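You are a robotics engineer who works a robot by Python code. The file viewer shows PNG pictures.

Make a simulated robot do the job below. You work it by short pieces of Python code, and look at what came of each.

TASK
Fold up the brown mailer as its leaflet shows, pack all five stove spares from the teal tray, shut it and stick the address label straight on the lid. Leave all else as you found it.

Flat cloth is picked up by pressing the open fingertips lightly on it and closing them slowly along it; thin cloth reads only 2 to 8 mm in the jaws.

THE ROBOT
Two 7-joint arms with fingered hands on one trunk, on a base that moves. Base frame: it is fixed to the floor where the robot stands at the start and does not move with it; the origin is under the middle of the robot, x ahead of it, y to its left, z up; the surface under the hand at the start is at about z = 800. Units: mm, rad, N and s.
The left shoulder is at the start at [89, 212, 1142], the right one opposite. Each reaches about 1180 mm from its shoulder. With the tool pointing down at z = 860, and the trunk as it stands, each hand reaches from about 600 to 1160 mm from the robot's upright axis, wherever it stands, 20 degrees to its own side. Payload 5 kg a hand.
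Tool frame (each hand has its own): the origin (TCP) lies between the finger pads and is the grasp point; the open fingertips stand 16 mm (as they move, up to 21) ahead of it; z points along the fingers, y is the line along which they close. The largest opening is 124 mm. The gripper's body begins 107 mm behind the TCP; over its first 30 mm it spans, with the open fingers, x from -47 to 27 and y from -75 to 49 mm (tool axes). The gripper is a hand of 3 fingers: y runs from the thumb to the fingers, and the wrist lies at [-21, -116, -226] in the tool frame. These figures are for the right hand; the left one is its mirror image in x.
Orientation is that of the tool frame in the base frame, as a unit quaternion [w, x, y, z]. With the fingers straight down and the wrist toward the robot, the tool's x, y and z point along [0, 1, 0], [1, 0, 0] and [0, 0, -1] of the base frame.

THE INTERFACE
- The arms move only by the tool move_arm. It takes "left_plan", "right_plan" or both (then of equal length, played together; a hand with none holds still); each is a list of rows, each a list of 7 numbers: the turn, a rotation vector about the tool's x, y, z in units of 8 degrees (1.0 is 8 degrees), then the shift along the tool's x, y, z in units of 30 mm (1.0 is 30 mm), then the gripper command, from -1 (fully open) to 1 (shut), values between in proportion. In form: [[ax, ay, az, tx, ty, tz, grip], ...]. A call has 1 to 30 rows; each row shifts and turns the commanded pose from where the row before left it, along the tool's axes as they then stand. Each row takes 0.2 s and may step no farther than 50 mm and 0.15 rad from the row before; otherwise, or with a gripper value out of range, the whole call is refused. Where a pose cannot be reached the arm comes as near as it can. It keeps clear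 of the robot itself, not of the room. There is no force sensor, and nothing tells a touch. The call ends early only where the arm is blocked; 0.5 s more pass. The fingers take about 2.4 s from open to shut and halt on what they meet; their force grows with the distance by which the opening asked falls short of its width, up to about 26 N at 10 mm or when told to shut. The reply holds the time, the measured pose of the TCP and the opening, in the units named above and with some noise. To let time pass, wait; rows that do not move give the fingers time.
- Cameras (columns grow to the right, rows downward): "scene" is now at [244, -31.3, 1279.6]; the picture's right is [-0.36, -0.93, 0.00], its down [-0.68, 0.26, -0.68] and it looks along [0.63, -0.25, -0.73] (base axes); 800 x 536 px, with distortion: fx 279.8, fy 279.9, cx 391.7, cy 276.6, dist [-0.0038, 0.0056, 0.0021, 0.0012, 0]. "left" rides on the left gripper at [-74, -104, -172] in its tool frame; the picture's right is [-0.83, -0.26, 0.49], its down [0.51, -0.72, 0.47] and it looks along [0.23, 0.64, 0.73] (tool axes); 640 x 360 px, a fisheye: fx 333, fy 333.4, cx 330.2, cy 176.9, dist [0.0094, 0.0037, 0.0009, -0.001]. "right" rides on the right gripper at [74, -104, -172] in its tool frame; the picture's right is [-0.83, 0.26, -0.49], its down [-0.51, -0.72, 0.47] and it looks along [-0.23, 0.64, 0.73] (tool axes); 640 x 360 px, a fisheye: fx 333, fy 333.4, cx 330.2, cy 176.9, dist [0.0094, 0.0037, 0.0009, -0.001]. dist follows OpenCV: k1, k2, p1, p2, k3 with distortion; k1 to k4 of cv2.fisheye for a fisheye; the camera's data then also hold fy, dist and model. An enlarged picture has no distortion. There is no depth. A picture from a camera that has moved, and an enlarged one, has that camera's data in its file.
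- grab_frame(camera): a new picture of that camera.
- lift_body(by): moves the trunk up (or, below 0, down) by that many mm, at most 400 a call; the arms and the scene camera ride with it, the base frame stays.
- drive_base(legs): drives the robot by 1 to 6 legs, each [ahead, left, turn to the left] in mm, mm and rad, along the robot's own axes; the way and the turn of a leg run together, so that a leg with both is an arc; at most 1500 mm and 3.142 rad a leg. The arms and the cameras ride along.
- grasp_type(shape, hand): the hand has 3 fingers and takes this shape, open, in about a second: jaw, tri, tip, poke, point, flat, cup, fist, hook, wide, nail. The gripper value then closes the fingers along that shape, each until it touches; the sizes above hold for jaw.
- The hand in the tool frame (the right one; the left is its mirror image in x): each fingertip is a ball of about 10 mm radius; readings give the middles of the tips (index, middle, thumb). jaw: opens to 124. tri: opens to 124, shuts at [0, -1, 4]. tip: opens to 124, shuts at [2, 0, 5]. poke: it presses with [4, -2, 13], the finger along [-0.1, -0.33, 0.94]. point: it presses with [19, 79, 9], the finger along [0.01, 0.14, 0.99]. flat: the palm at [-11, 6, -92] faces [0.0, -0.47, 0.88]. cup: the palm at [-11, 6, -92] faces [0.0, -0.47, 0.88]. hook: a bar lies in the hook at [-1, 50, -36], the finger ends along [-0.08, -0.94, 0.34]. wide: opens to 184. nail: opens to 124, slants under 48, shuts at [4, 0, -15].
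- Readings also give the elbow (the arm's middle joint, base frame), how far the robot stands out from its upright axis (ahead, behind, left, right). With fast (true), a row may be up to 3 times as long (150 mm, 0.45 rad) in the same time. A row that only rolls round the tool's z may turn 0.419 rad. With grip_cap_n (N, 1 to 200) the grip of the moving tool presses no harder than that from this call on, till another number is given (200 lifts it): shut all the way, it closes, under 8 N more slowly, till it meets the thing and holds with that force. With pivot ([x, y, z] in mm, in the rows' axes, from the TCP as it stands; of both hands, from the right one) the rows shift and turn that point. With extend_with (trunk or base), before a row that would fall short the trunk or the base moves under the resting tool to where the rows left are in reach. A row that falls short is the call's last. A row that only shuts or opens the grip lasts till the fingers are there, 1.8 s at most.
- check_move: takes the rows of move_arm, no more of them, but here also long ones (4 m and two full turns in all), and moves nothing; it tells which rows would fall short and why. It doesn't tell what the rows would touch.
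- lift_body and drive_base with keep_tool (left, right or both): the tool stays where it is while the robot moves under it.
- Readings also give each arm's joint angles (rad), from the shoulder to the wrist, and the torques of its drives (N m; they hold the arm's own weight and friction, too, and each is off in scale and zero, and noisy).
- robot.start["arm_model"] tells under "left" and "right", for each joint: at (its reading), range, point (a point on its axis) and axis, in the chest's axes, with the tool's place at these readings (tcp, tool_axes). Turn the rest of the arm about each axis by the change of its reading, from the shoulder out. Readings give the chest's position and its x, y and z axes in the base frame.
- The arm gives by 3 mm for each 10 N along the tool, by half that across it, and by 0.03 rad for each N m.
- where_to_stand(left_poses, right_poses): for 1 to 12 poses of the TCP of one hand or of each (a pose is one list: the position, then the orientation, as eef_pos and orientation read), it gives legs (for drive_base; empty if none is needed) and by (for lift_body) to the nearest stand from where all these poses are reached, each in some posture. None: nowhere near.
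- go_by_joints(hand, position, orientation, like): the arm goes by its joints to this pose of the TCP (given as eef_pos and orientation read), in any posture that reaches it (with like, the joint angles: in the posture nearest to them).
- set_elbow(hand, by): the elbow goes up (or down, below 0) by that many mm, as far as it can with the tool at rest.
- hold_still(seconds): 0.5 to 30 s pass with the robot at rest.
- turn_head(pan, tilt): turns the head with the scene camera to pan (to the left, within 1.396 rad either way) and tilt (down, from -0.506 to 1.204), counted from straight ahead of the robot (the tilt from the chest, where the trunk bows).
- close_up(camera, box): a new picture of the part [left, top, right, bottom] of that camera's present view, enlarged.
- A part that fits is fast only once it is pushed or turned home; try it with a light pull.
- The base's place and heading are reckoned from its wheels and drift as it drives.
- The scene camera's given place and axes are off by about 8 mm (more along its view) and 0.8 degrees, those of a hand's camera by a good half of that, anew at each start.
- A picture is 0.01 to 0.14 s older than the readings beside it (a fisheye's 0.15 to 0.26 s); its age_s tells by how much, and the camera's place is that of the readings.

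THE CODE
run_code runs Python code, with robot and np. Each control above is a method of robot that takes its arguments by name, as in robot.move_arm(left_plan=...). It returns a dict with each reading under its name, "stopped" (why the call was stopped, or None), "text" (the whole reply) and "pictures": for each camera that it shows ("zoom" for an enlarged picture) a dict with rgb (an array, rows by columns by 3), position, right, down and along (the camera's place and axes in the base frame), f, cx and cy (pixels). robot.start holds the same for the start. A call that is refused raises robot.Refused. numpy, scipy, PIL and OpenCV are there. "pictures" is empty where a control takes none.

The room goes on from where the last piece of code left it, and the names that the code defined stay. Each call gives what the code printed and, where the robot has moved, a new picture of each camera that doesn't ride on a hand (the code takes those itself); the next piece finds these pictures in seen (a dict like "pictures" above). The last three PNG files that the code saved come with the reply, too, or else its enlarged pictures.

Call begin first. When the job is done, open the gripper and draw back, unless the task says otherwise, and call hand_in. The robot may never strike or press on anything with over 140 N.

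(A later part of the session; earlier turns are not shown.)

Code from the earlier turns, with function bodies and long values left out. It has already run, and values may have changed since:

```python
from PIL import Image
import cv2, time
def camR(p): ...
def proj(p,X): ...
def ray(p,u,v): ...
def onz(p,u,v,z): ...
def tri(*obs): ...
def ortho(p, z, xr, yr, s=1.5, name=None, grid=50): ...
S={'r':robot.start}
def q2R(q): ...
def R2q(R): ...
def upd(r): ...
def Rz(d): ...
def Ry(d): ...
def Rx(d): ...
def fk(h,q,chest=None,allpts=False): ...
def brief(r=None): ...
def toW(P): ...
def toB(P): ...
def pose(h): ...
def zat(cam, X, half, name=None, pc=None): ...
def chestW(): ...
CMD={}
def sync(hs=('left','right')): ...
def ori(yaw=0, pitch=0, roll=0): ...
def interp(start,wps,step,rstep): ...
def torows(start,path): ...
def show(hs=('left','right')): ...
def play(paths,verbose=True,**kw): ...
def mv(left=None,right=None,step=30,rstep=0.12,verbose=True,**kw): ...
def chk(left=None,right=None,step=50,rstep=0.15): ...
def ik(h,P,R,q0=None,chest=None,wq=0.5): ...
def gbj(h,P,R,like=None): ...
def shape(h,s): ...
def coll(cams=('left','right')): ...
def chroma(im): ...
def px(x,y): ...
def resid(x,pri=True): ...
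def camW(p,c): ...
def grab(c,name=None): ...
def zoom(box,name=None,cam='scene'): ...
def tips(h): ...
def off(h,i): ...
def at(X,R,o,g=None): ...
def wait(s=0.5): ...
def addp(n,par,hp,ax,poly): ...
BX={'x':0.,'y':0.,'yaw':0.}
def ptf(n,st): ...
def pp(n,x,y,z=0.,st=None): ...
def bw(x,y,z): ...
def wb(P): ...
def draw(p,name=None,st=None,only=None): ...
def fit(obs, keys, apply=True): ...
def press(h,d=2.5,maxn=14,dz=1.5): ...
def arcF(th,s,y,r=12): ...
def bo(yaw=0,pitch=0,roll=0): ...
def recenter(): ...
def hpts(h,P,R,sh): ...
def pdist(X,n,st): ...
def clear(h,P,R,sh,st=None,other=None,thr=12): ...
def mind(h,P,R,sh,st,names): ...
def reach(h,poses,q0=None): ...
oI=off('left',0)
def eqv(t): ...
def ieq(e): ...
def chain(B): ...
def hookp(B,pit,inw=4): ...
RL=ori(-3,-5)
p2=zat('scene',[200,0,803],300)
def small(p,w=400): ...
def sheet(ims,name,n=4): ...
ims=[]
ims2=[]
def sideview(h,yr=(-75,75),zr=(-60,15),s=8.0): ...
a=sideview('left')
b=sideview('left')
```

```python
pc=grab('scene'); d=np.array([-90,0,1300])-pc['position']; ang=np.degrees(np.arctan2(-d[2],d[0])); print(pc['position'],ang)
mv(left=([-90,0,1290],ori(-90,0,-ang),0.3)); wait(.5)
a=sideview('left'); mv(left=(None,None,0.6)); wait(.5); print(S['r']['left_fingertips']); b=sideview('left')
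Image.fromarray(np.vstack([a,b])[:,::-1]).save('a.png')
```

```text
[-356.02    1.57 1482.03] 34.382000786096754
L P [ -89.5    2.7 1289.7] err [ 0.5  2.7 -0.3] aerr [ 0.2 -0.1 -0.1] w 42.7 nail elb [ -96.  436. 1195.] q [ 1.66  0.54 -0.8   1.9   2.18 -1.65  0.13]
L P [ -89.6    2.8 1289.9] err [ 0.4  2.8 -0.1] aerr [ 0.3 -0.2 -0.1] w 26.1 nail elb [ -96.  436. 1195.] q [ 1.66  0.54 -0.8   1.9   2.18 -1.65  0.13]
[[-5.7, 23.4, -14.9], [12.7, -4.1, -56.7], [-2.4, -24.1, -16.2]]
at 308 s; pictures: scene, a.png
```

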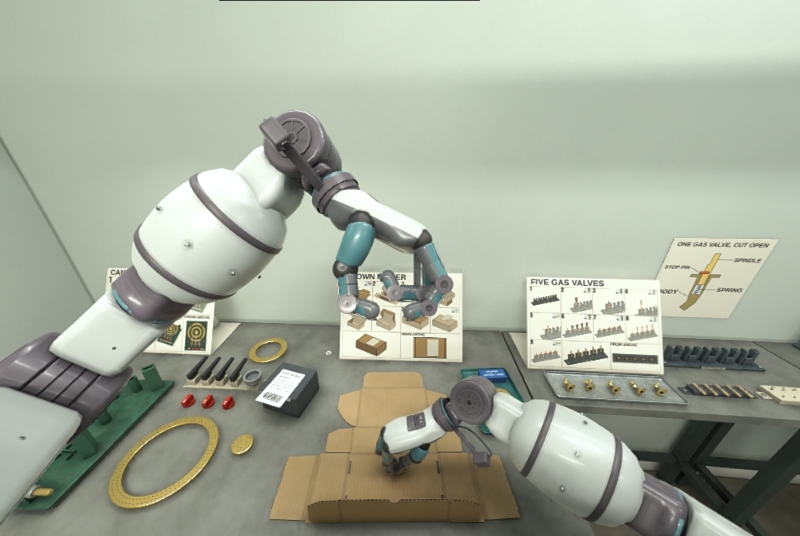

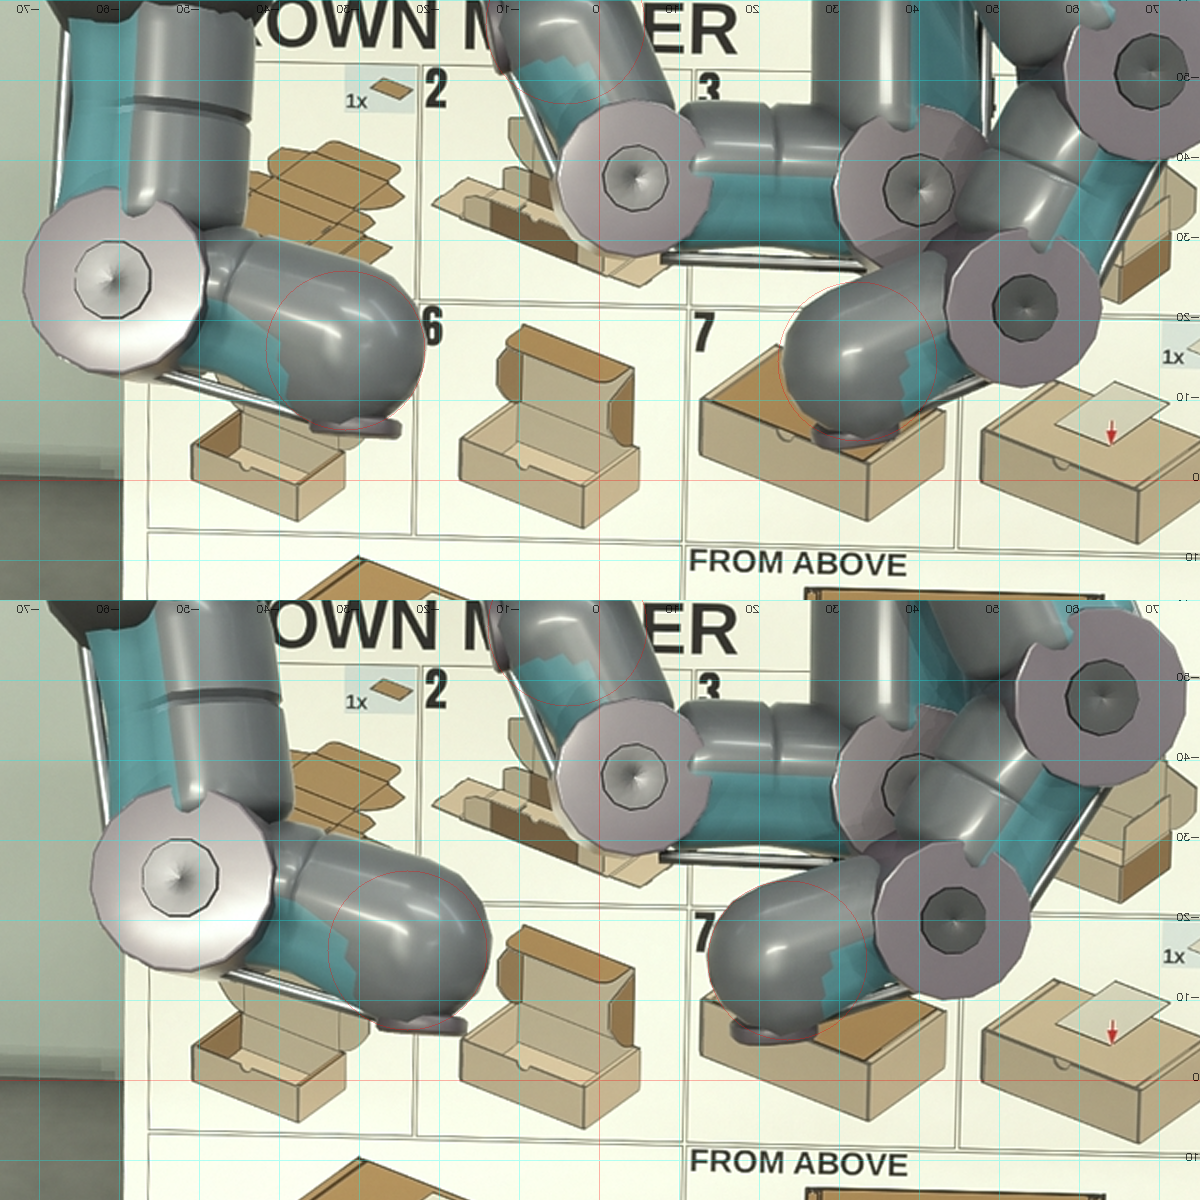

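```python
upd(robot.turn_head(pan=0,tilt=0.8))
mv(left=[([0,150,1200],ori(-45,0),0.25),([200,120,1000],ori(-10,-10))],right=[([20,-3,930],None),([-64,-40,960],ori(0,5))])
mv(right=(None,None,0.1)); wait(.3); print(S['r']['right_fingertips'])
mv(right=([-63,-40,853],ori(0,0)),step=15)
p2=zat('scene',[70,0,820],300); draw(p2,'a.png'); zat('right',[-64,-40,850],70,'b.png')
```

```text
L P [ 198.6  124.5 1001. ] err [-1.4  4.5  1. ] aerr [-0.1  0.2  0.1] w 47.7 nail elb [-147.  490. 1142.] q [ 1.51  0.68 -1.07  1.77  0.94 -1.49  0.76]
R P [-63.8 -39.4 958.8] err [ 0.2  0.6 -1.2] aerr [ 0.  0. -0.] w 0.1 jaw elb [-262. -433.  942.] q [ 0.93  0.54 -0.92  2.5   0.17 -1.95  1.08]
R P [-64.2 -40.8 961.3] err [-0.2 -0.8  1.3] aerr [ 0.  0. -0.] w 54.0 jaw elb [-260. -433.  939.] q [ 0.93  0.54 -0.92  2.5   0.17 -1.95  1.08]
Traceback (most recent call last):
  File "code39", line 4, in <module>
    mv(right=(None,None,0.1)); wait(.3); print(S['r']['right_fingertips'])
                               ~~~~^^^^
  File "code16", line 6, in wait
    def wait(s=0.5): upd(robot.hold_still(seconds=s))
                         ~~~~~~~~~~~~~~~~^^^^^^^^^^^
Refused: 0.3 is not a number from 0.5 to 30
at 316 s; pictures: scene
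```

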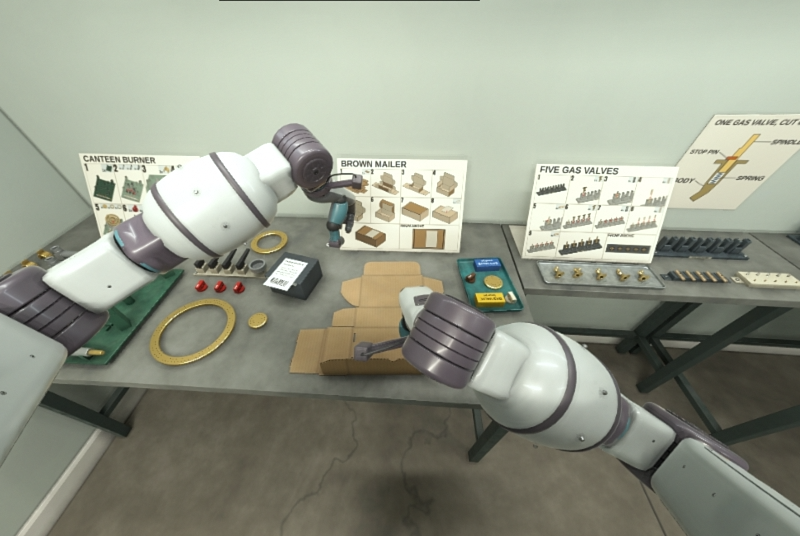

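```python
reach('right',[([-63,-40,853],ori(0,0)),([-85,-40,848],ori(0,20)),([-85,-40,848],ori(0,10)),([-85,-70,848],ori(0,10))],S['r']['right_joint angles'])
chk(right=[([-63,-50,853],ori(0,0)),([-85,-50,848],ori(0,12))])
```

```text
[-63 -40 853] e 0.0 [ 0.81  0.59 -0.98  2.36  0.12 -1.75  1.11] elb [-314. -454.  924.] wr [-179.  -61. 1079.]
[-85 -40 848] e 0.0 [ 0.73  0.68 -1.2   2.43 -0.4  -1.6   1.25] elb [-357. -486.  927.] wr [-271.  -61. 1020.]
[-85 -40 848] e 0.0 [ 0.75  0.65 -1.1   2.43 -0.15 -1.67  1.18] elb [-341. -474.  925.] wr [-238.  -61. 1050.]
[-85 -70 848] e 0.0 [ 0.72  0.72 -1.06  2.46 -0.12 -1.62  1.19] elb [-358. -504.  941.] wr [-238.  -91. 1050.]
every row is in reach
right fingertips at the last pose, as now bent (base frame): [[556.0, -399.0, 851.0], [560.0, -423.0, 851.0], [483.0, -418.0, 837.0]]
at 316 s; pictures: scene
```

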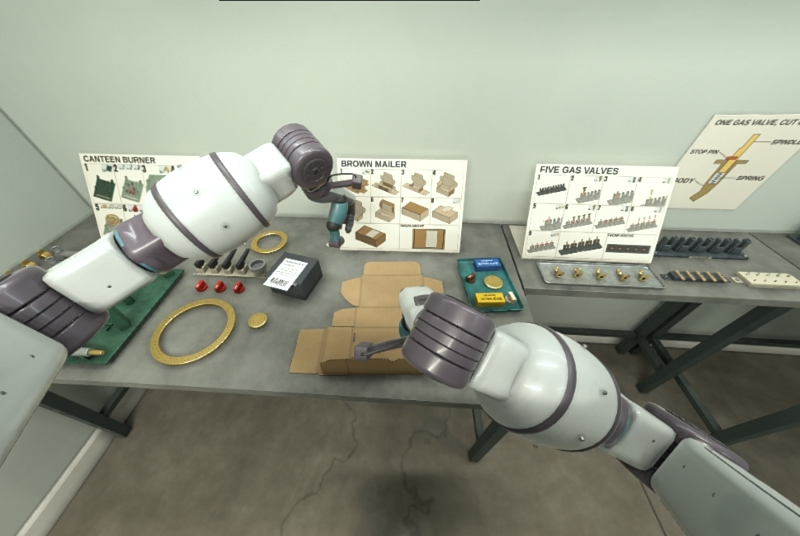

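```python
mv(right=([-64,-40,855],ori(0,-3)),step=20)
mv(right=(None,None,1.),grip_cap_n=12); wait(.5); print(S['r']['right_fingertips'],S['r']['right_gripper_width'])
pl=zat('left',[0,0,830],250); draw(pl,'a.png')
piv=np.array([-68.5,-40,800.5]); P0,Rr0=CMD['right']
def rock(a,dz=-1.5): return (piv+Ry(-a)@(P0-piv)+[0,0,dz],Ry(-a*0.8)@Rr0)
mv(right=[rock(a) for a in(0,5,10,15,20,25)],step=4); wait(.5)
p2=zat('scene',[150,0,820],250); draw(p2,'b.png'); pl=zat('left',[250,0,830],150); draw(pl,'c.png')
```

```text
R P [-62.6 -39.9 854.6] err [ 1.4  0.1 -0.4] aerr [ 0.1 -0.   0.1] w 54.0 jaw elb [-308. -448.  924.] q [ 0.82  0.58 -0.95  2.35  0.19 -1.78  1.1 ]
R P [-62.8 -40.1 854.6] err [ 1.2 -0.1 -0.4] aerr [ 0.1 -0.2  0.1] w 0.8 jaw elb [-308. -448.  924.] q [ 0.82  0.58 -0.95  2.35  0.19 -1.78  1.1 ]
[[7.9, 5.5, 4.7], [-16.1, 7.3, 3.2], [-0.5, -13.0, 2.8]] 0.2
R P [-87.8 -39.9 852. ] err [-0.4  0.1  1.7] aerr [ 0.3 -0.2 -0.1] w 0.1 jaw elb [-366. -478.  922.] q [ 0.7   0.66 -1.14  2.44 -0.33 -1.62  1.2 ]
at 324 s; pictures: scene, a.png, b.png, c.png
```

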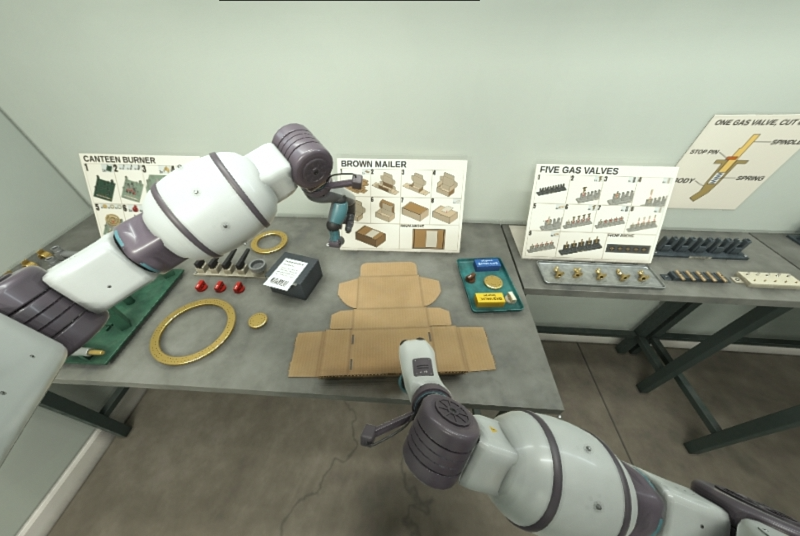

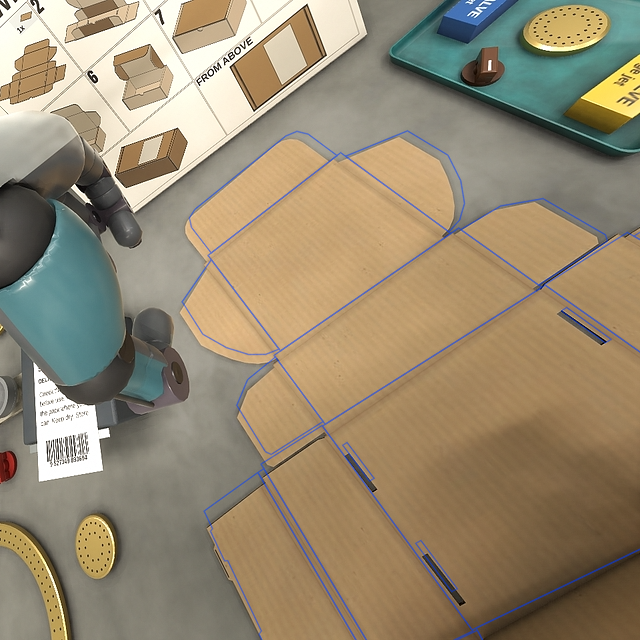

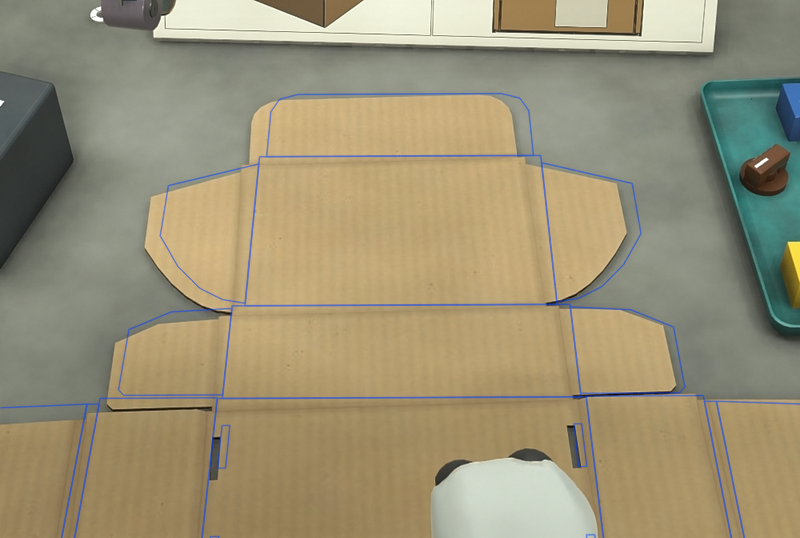

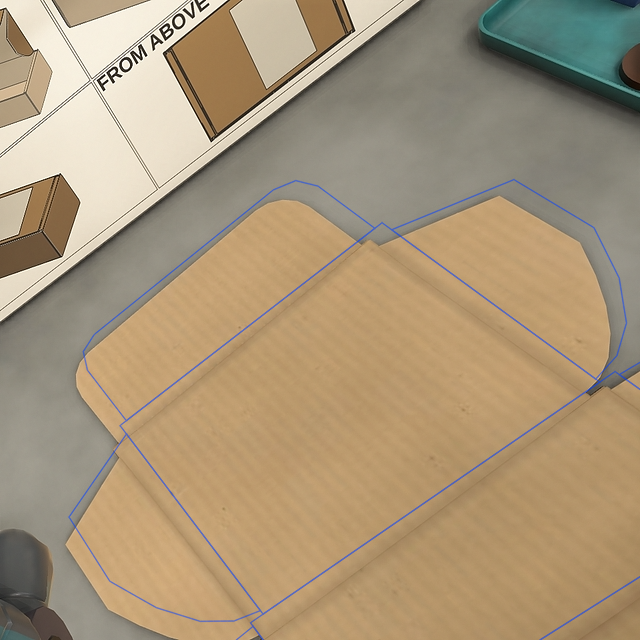

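```python
def rock(a,dz=-1.5): return (piv+Ry(-a)@(P0-piv)+[0,0,dz],Ry(-a*0.75)@Rr0)
chk(right=[rock(36),rock(48)])
mv(right=[rock(a) for a in(30,36,42,48)],step=4); wait(.5); print(tips('right'))
p2=zat('scene',[120,0,820],330); draw(p2,'b.png'); pl=zat('left',[200,0,830],220); draw(pl,'c.png'); grab('right','a.png')
```

```text
every row is in reach
right fingertips at the last pose, as now bent (base frame): [[504.0, -397.0, 838.0], [508.0, -421.0, 841.0], [489.0, -407.0, 830.0]]
R P [-106.2  -41.1  842. ] err [-0.2 -1.1  3.2] aerr [ 0.3  0.1 -0.1] w 0.1 jaw elb [-409. -495.  919.] q [ 0.6   0.7  -1.28  2.4  -0.79 -1.49  1.34]
[[ -99.03  -33.16  840.98]
 [ -98.36  -57.18  843.09]
 [-115.31  -39.59  831.5 ]]
at 327 s; pictures: scene, b.png, c.png, a.png
```

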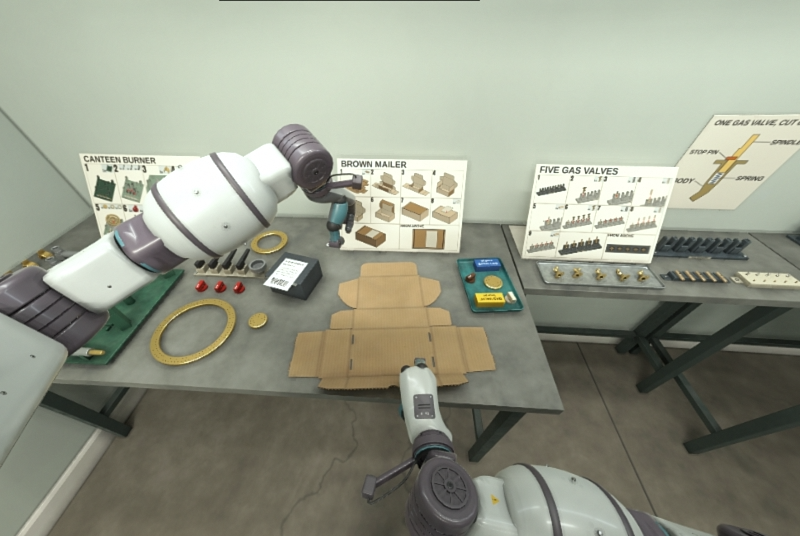

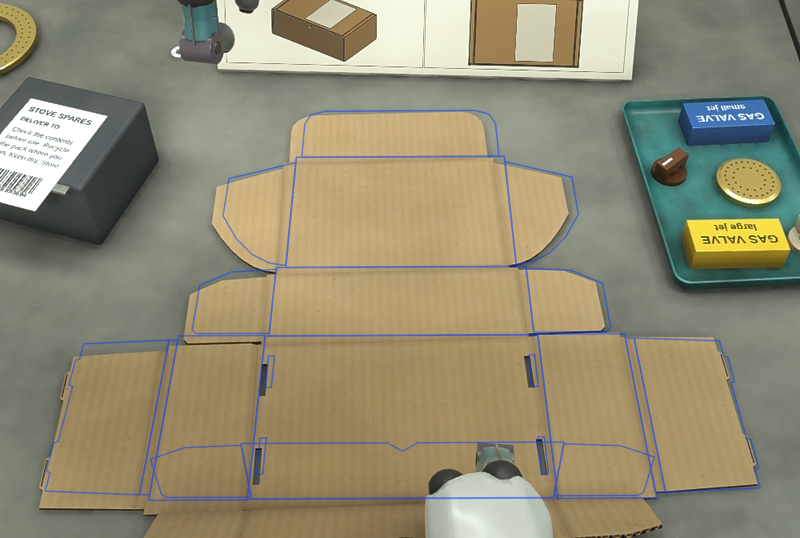

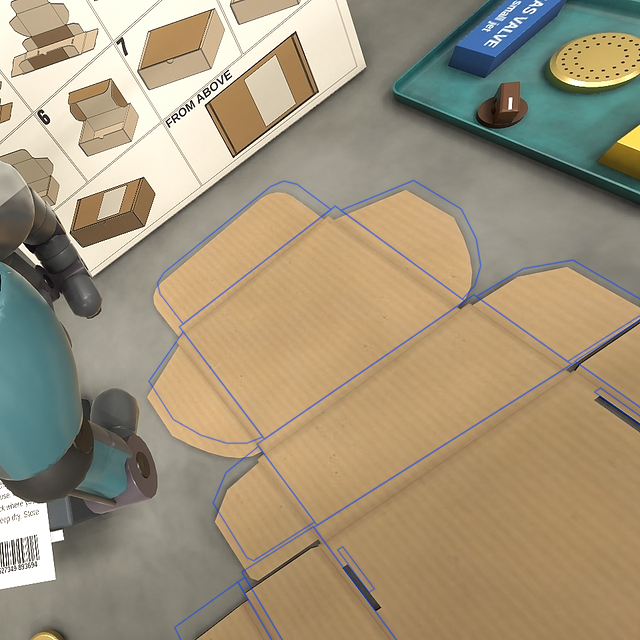

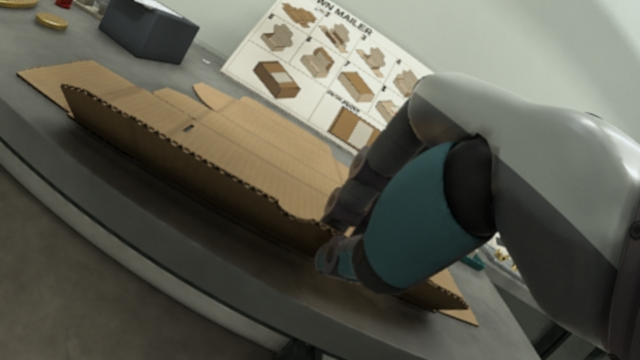

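```python
mv(right=[rock(a,0) for a in(36,24,12,0)],step=6)
def lift(h): return (P0+[400-np.sqrt(400**2-h*h),0,h],ori(0,10*h/170))
chk(right=[lift(90),lift(170)])
mv(left=([200,200,1000],ori(-60,0)))
mv(right=[lift(h) for h in(20,50,90,130,170)],step=10); wait(1); print(tips('right'))
p2=zat('scene',[120,0,860],330,'b.png'); pl=zat('left',[200,50,850],220,'c.png'); grab('right','a.png')
```

```text
R P [-64.8 -39.5 856.4] err [-0.8  0.5  1.4] aerr [ 0.2  0.2 -0.1] w 0.1 jaw elb [-307. -447.  921.] q [ 0.81  0.57 -0.94  2.35  0.19 -1.78  1.09]
every row is in reach
right fingertips at the last pose, as now bent (base frame): [[582.0, -386.0, 1021.0], [587.0, -409.0, 1024.0], [565.0, -395.0, 1019.0]]
L P [202.1 202.8 998.2] err [ 2.1  2.8 -1.8] aerr [0. 0. 0.] w 47.7 nail elb [-201.  551. 1140.] q [ 1.43  0.84 -0.95  1.65  1.49 -1.19 -0.41]
R P [ -26.3  -41.3 1026.7] err [-0.2 -1.3  1.7] aerr [ 0.2 -0.  -0.1] w 0.1 jaw elb [-220. -417.  964.] q [ 1.04  0.5  -0.86  2.49  0.21 -2.    1.04]
[[ -20.55  -33.65 1022.75]
 [ -18.21  -56.76 1023.51]
 [ -38.45  -40.6  1020.49]]
at 338 s; pictures: scene, b.png, c.png, a.png
```

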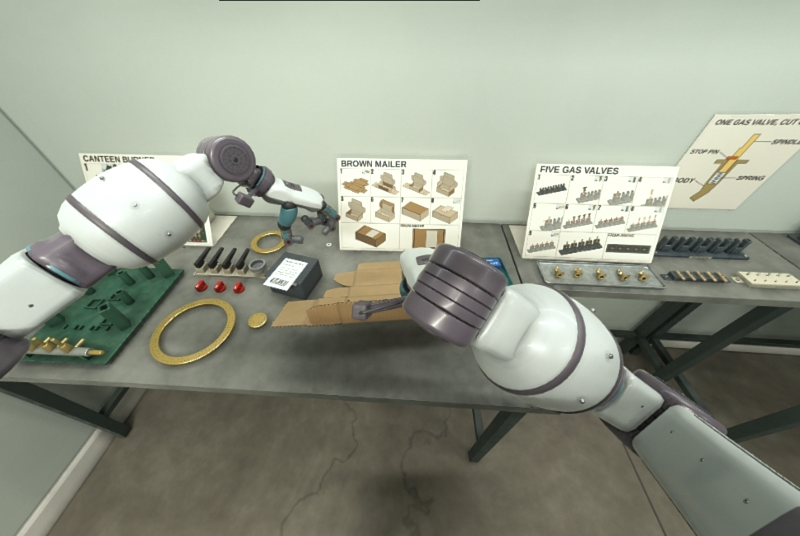

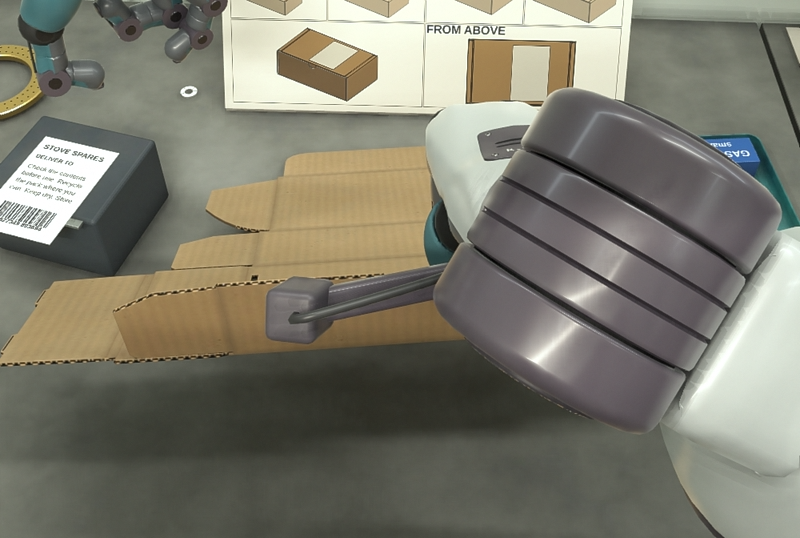

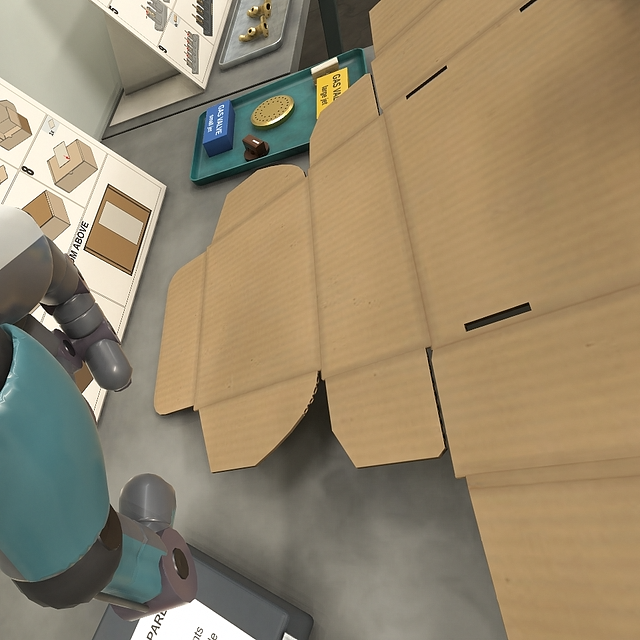

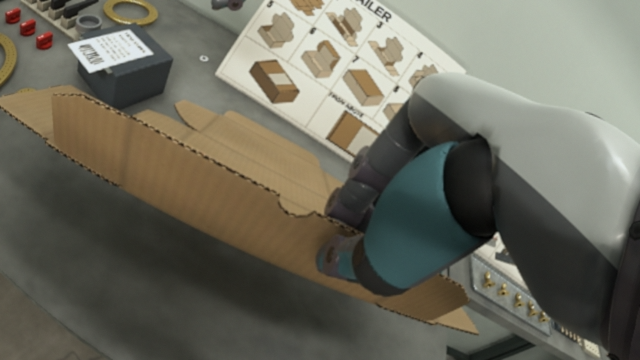

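```python
for n,a,b in(('dust rear',(211,190),(211,472)),('dust front',(206,211),(258,467)),('lid hinge',(280,231),(319,371)),('tuck hinge',(281,178),(194,408)),('ear',(180,243),(357,467)),('side rear',(156,272),(456,477)),('slot',(255,275),(467,327))):
    print(n,tri((p2,)+a,(pl,)+b))
```

```text
dust rear (array([230.09, 173.54, 842.7 ]), array([0.1, 0.1]))
dust front (array([189.18, 170.56, 857.52]), array([0.5, 0.5]))
lid hinge (array([148.12, 102.22, 873.8 ]), array([2.9, 2.9]))
tuck hinge (array([260.66, 113.27, 827.43]), array([0.1, 0.1]))
ear (array([121.4 , 176.29, 892.83]), array([0.3, 0.3]))
side rear (array([ 76.61, 183.68, 911.41]), array([0.1, 0.1]))
slot (array([ 64.8 , 107.06, 921.69]), array([0., 0.]))
at 338 s; pictures: none, as the robot has not moved
```

```python
P,R=CMD['right']
mv(right=(P+[0,-5,0],Rz(-8)@R),rstep=0.03); wait(.5)
p2=zat('scene',[120,0,860],330,'b.png'); pl=zat('left',[200,50,850],220,'c.png')
```

```text
R P [ -24.4  -45.5 1026.9] err [ 1.7 -0.5  1.9] aerr [0.4 0.1 0.1] w 0.1 jaw elb [-147. -467. 1092.] q [ 1.41  0.63 -1.22  2.48  0.42 -2.01  1.52]
at 340 s; pictures: scene, b.png, c.png
```

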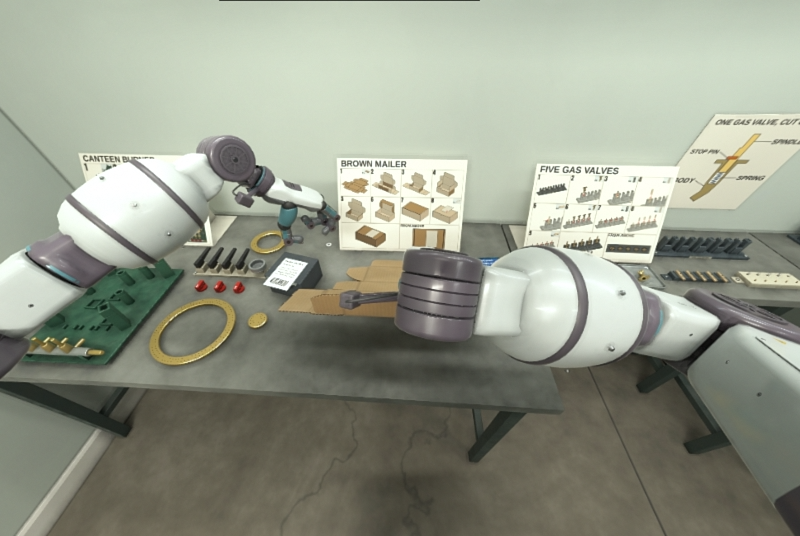

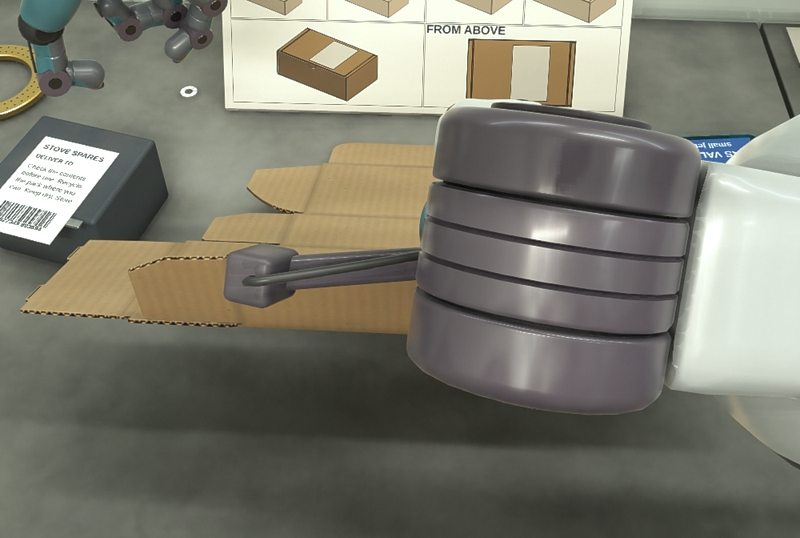

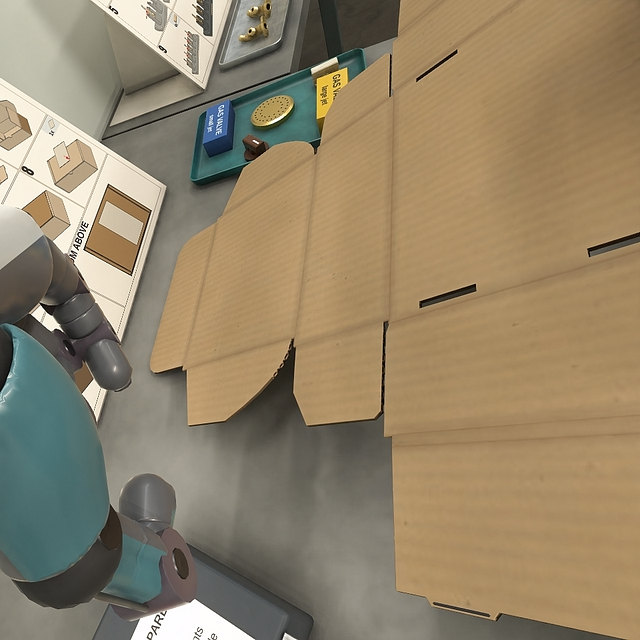

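```python
for n,a,b in(('dust rear',(255,170),(188,425)),('dust front',(247,187),(227,422)),('tuck hinge',(328,164),(183,369)),('ear',(213,217),(309,426)),('side rear',(161,242),(385,437)),('side tip',(90,240),(396,590))):
    print(n,tri((p2,)+a,(pl,)+b))
DISP=np.array([[163,254],[268,226],[268+36,226+135],[163+36,254+135]],np.float32)
LAB=np.array([[118,290],[215,262],[240,350],[140,378]],np.float32)
def obst(h,P,R,sh):
    X,r,nm=hpts(h,np.array(P,float),R,sh); out=[]
    for n,poly,top in(('disp',DISP,883),('label',LAB,886)):
        d2=np.array([max(0,-cv2.pointPolygonTest(poly,(float(a),float(b)),True)) for a,b in X[:,:2]])
        d=np.hypot(d2,np.maximum(0,X[:,2]-top))-r; i=d.argmin(); out.append(f'{n}/{nm[i]}:{d[i]:.0f}')
    nrm=np.array([-0.785,0.03,0.62]); d=(X-np.array([385,0,800]))@nrm-r; i=d.argmin(); out.append(f'leaflet/{nm[i]}:{d[i]:.0f}')
    return ' '.join(out)
print('label corners',[onz(p2,u,v,884).round() for u,v in((48,137),(118,151),(50,244))])
oT=off('left',2)
RL=ori(-85,33)
for y in(165,130):
    w=at([222,y,828],RL,oT); print(obst('left',w[0],RL,'nail')); reach('left',[w])
```

```text
dust rear (array([255.71, 135.52, 843.3 ]), array([0.4, 0.4]))
dust front (array([215.75, 137.44, 859.67]), array([0.9, 0.9]))
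tuck hinge (array([281.35,  70.13, 824.36]), array([0.9, 0.9]))
ear (array([147.54, 153.04, 894.9 ]), array([0.2, 0.2]))
side rear (array([100.18, 175.65, 925.64]), array([7.2, 7.2]))
side tip (array([103.87, 237.84, 917.11]), array([0.2, 0.2]))
label corners [array([258., 319., 884.]), array([239., 252., 884.]), array([129., 284., 884.])]
disp/t0:5 label/cam:10 leaflet/t1:135
[228. 128. 832.] e 0.0 [ 1.03  0.4  -0.37  1.11  1.73 -1.4  -1.42] elb [-211.  385.  955.] wr [230. 349. 958.]
disp/wrist:24 label/cam:11 leaflet/t1:134
[228.  93. 832.] e 0.0 [ 1.03  0.37 -0.39  1.14  1.71 -1.36 -1.4 ] elb [-209.  371.  951.] wr [230. 314. 958.]
at 340 s; pictures: none, as the robot has not moved
```

```python
RL=ori(-87,34,-14)
for y in(156,121):
    w=at([230,y,831],RL,oT); print(obst('left',w[0],RL,'nail')); reach('left',[w]); print(w[0]+RL@off('left',0))
mv(left=[at([235,165,960],RL,oT),at([230,156,890],RL,oT)],step=20)
mv(left=at([230,156,832],RL,oT),step=10); print(tips('left'))
zat('scene',[200,170,860],150,'a.png'); zat('left',[230,130,840],90,'b.png')
```

```text
disp/t0:5 label/wrist:20 leaflet/t1:131
[236. 119. 835.] e 0.0 [ 1.14  0.33 -0.38  0.89  1.74 -1.54 -1.31] elb [-167.  354.  984.] wr [275. 343. 948.]
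[241.4  100.57 865.04]
disp/wrist:14 label/wrist:25 leaflet/t1:130
[236.  84. 835.] e 0.0 [ 1.14  0.3  -0.4   0.91  1.73 -1.5  -1.28] elb [-166.  340.  978.] wr [275. 308. 948.]
[241.4   65.57 865.04]
L P [235.3 122.1 893.9] err [-0.6  3.5 -0.2] aerr [-0.1  0.   0. ] w 47.7 nail elb [-161.  427. 1036.] q [ 1.26  0.52 -0.76  1.01  2.1  -1.36 -1.25]
L P [234.7 122.3 836.3] err [-1.2  3.7  0.2] aerr [-0.1  0.   0. ] w 47.7 nail elb [-160.  404. 1017.] q [ 1.23  0.46 -0.75  0.89  2.08 -1.39 -1.36]
[[240.25 104.3  866.26]
 [255.98 158.57 876.57]
 [228.82 159.69 832.17]]
at 344 s; pictures: scene, a.png, b.png
```

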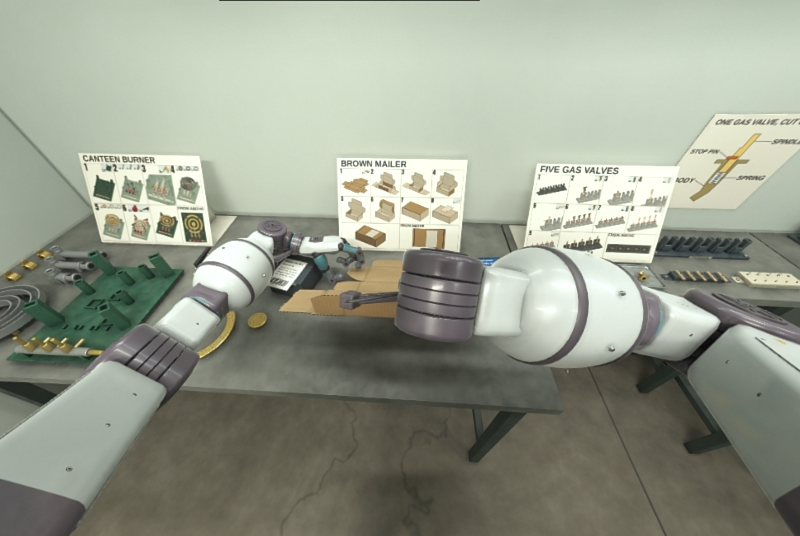

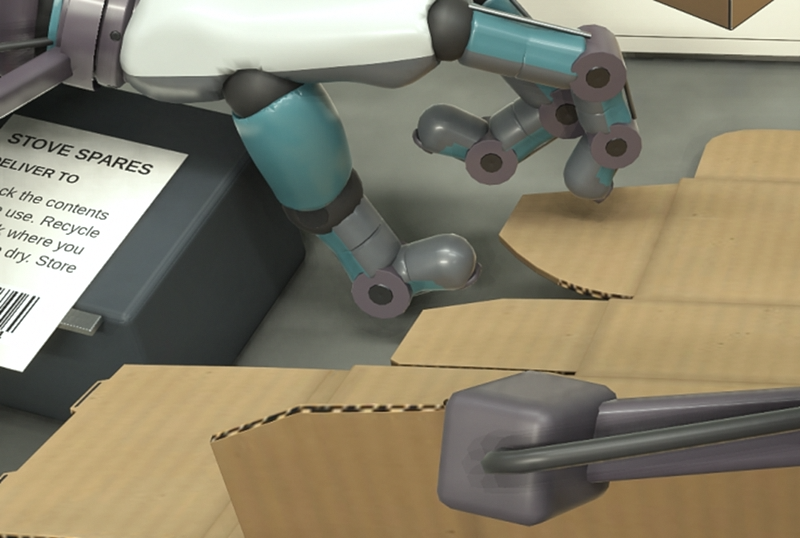

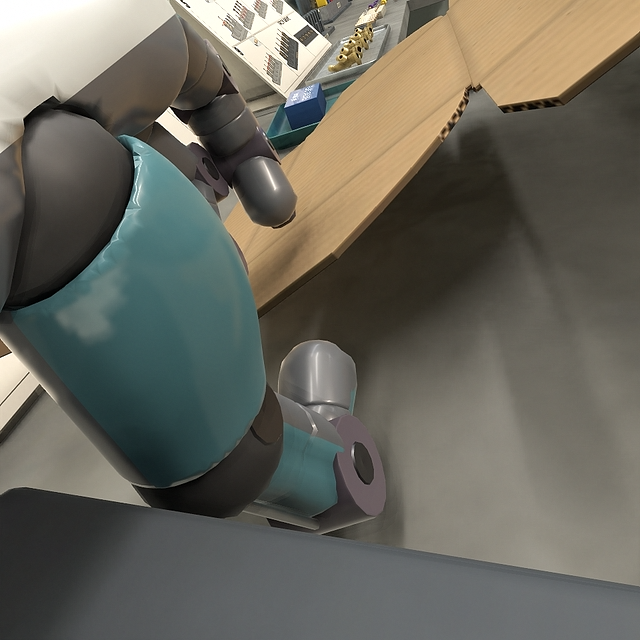

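```python
mv(left=at([228,106,831],RL,oT),step=10)
def lift(h): return (P0+[400-np.sqrt(400**2-h*h),-5,h],ori(-8,10*h/170))
mv(right=[lift(h) for h in(130,90,50,20,0)],step=10); wait(.5)
p2=zat('scene',[120,0,830],330,'a.png'); zat('left',[230,130,840],90,'b.png')
```

```text
L P [233.8  71.5 836.3] err [-0.1  3.   1.2] aerr [ 0.  -0.  -0.1] w 47.7 nail elb [-156.  389. 1013.] q [ 1.22  0.43 -0.78  0.94  2.06 -1.32 -1.32]
R P [-61.9 -44.  855.4] err [2.1 1.  0.4] aerr [ 0.1 -0.2 -0. ] w 1.7 jaw elb [-213. -490. 1026.] q [ 1.19  0.69 -1.38  2.36  0.27 -1.78  1.57]
at 351 s; pictures: scene, a.png, b.png
```

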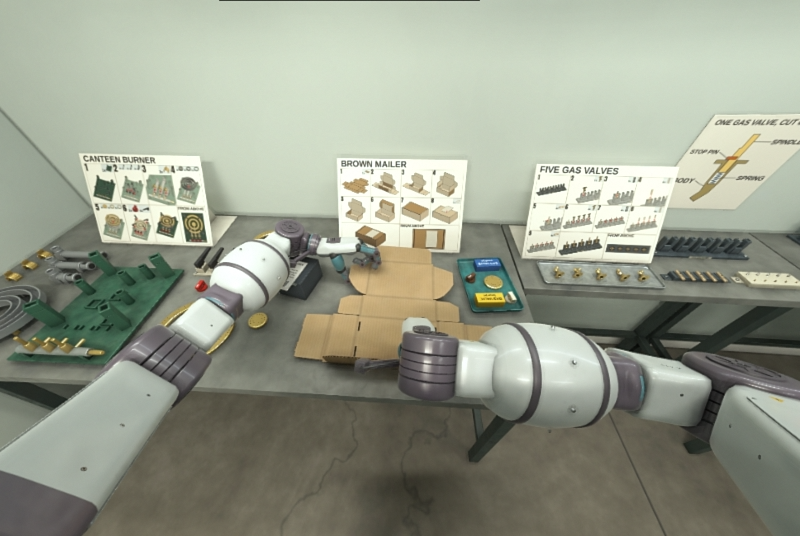

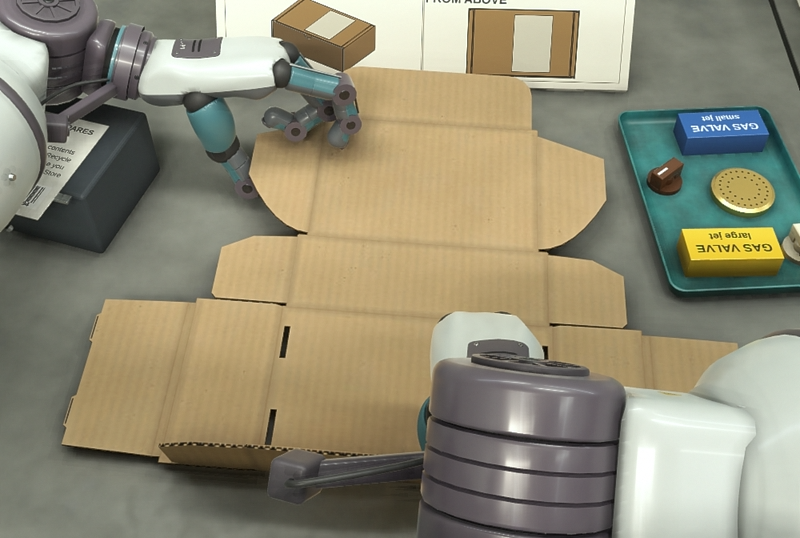

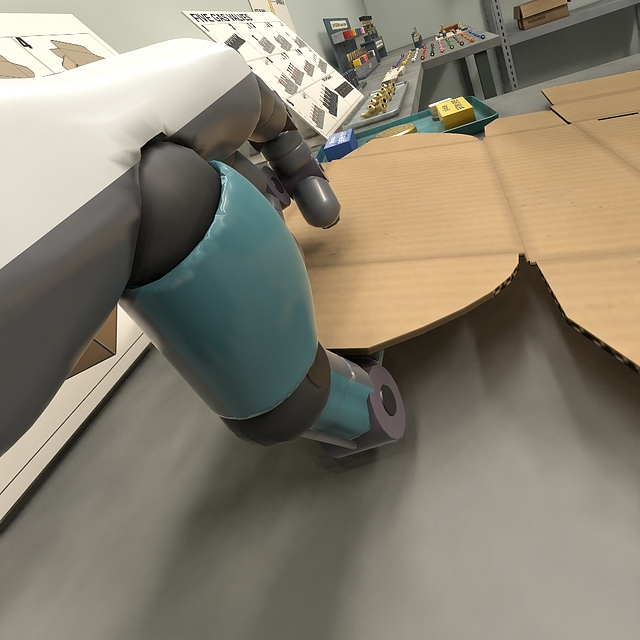

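```python
mv(right=(None,None,0.1),grip_cap_n=200)
mv(right=[([-55,-45,950],ori(-5,0)),([0,-30,960],ori(60,0))]); wait(.5)
p2=zat('scene',[60,0,830],330,'a.png'); pr=grab('right','b.png')
```

```text
R P [-62.  -44.3 855. ] err [2.  0.7 0. ] aerr [ 0.2 -0.  -0. ] w 54.7 jaw elb [-213. -490. 1026.] q [ 1.19  0.69 -1.38  2.36  0.28 -1.78  1.57]
R P [ -0.  -28.2 961.4] err [-0.   1.8  1.4] aerr [ 0.3 -0.2  0. ] w 54.8 jaw elb [-198. -553. 1147.] q [ 1.48  0.87 -1.28  2.21  1.12 -1.05  0.27]
at 357 s; pictures: scene, a.png, b.png
```

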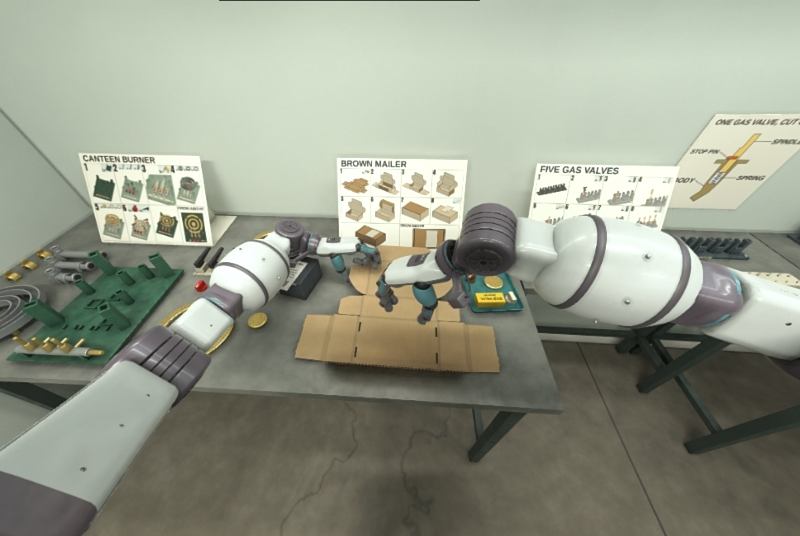

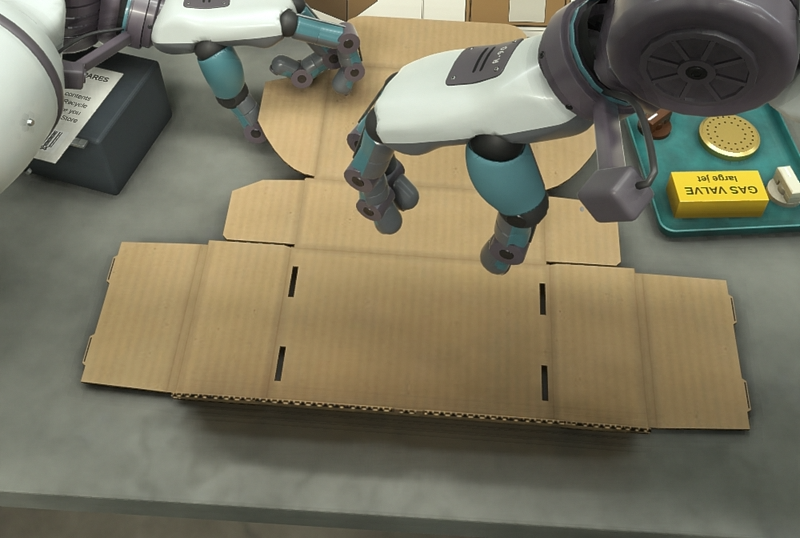

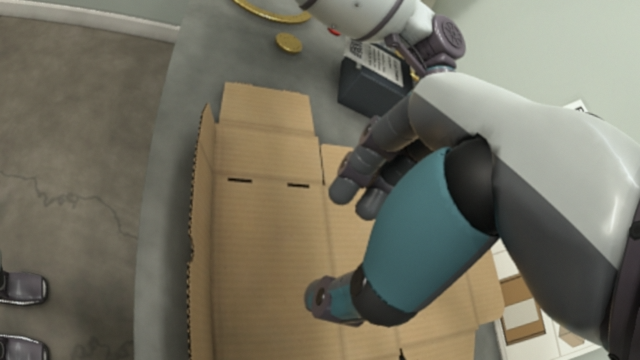

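```python
fit([(p2,293,282,'base',35,101.7),(p2,280,363,'base',-35,101.7),(p2,543,298,'base',35,-101.7),(p2,545,382,'base',-35,-101.7),(p2,411,411,'F',-136,0)],['x','y','yaw','F'])
recenter()
mv(right=([10,5,900],ori(90,0),-0.5)); wait(.5); print(S['r']['right_fingertips'])
mv(right=([10,5,826],ori(90,0)))
press('right',3.5); print(S['r']['right_fingertips'],S['r']['right_joint torques'])
BX.update(B=12,lid=3)
p2=zat('scene',[80,0,830],330); draw(p2,'a.png'); print(tips('left'))
```

```text
{'x': 19.9, 'y': -11.0, 'yaw': -4.3, 'F': 62.7} res [4.39 2.68 2.88 3.12 2.34]
R P [ 10.2   4.8 899.2] err [ 0.2 -0.2 -0.8] aerr [ 0.1 -0.1  0.1] w 93.1 jaw elb [-150. -516. 1132.] q [ 1.48  0.76 -1.35  1.95  1.46 -0.98 -0.42]
[[9.2, 56.4, 5.7], [-15.0, 55.4, 4.8], [-0.5, -57.3, 3.7]]
R P [  9.9   5.7 828.6] err [-0.1  0.7  2.6] aerr [ 0.2 -0.1 -0. ] w 93.2 jaw elb [-161. -508. 1100.] q [ 1.4   0.74 -1.39  1.88  1.41 -0.9  -0.48]
press right cmd [ 10.    5.  812.5] e 4.9 tips [[1.5, 62.8, 812.1], [25.5, 61.7, 813.8], [11.1, -50.9, 813.3]]
[[9.2, 56.4, 5.7], [-14.8, 55.4, 4.1], [-0.5, -57.3, 3.7]] [30.62, 6.02, 10.55, 5.5, 0.15, 0.43, 0.0]
[[213.57  80.64 865.97]
 [225.18 135.94 876.31]
 [197.86 135.05 830.52]]
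at 365 s; pictures: scene, a.png
```

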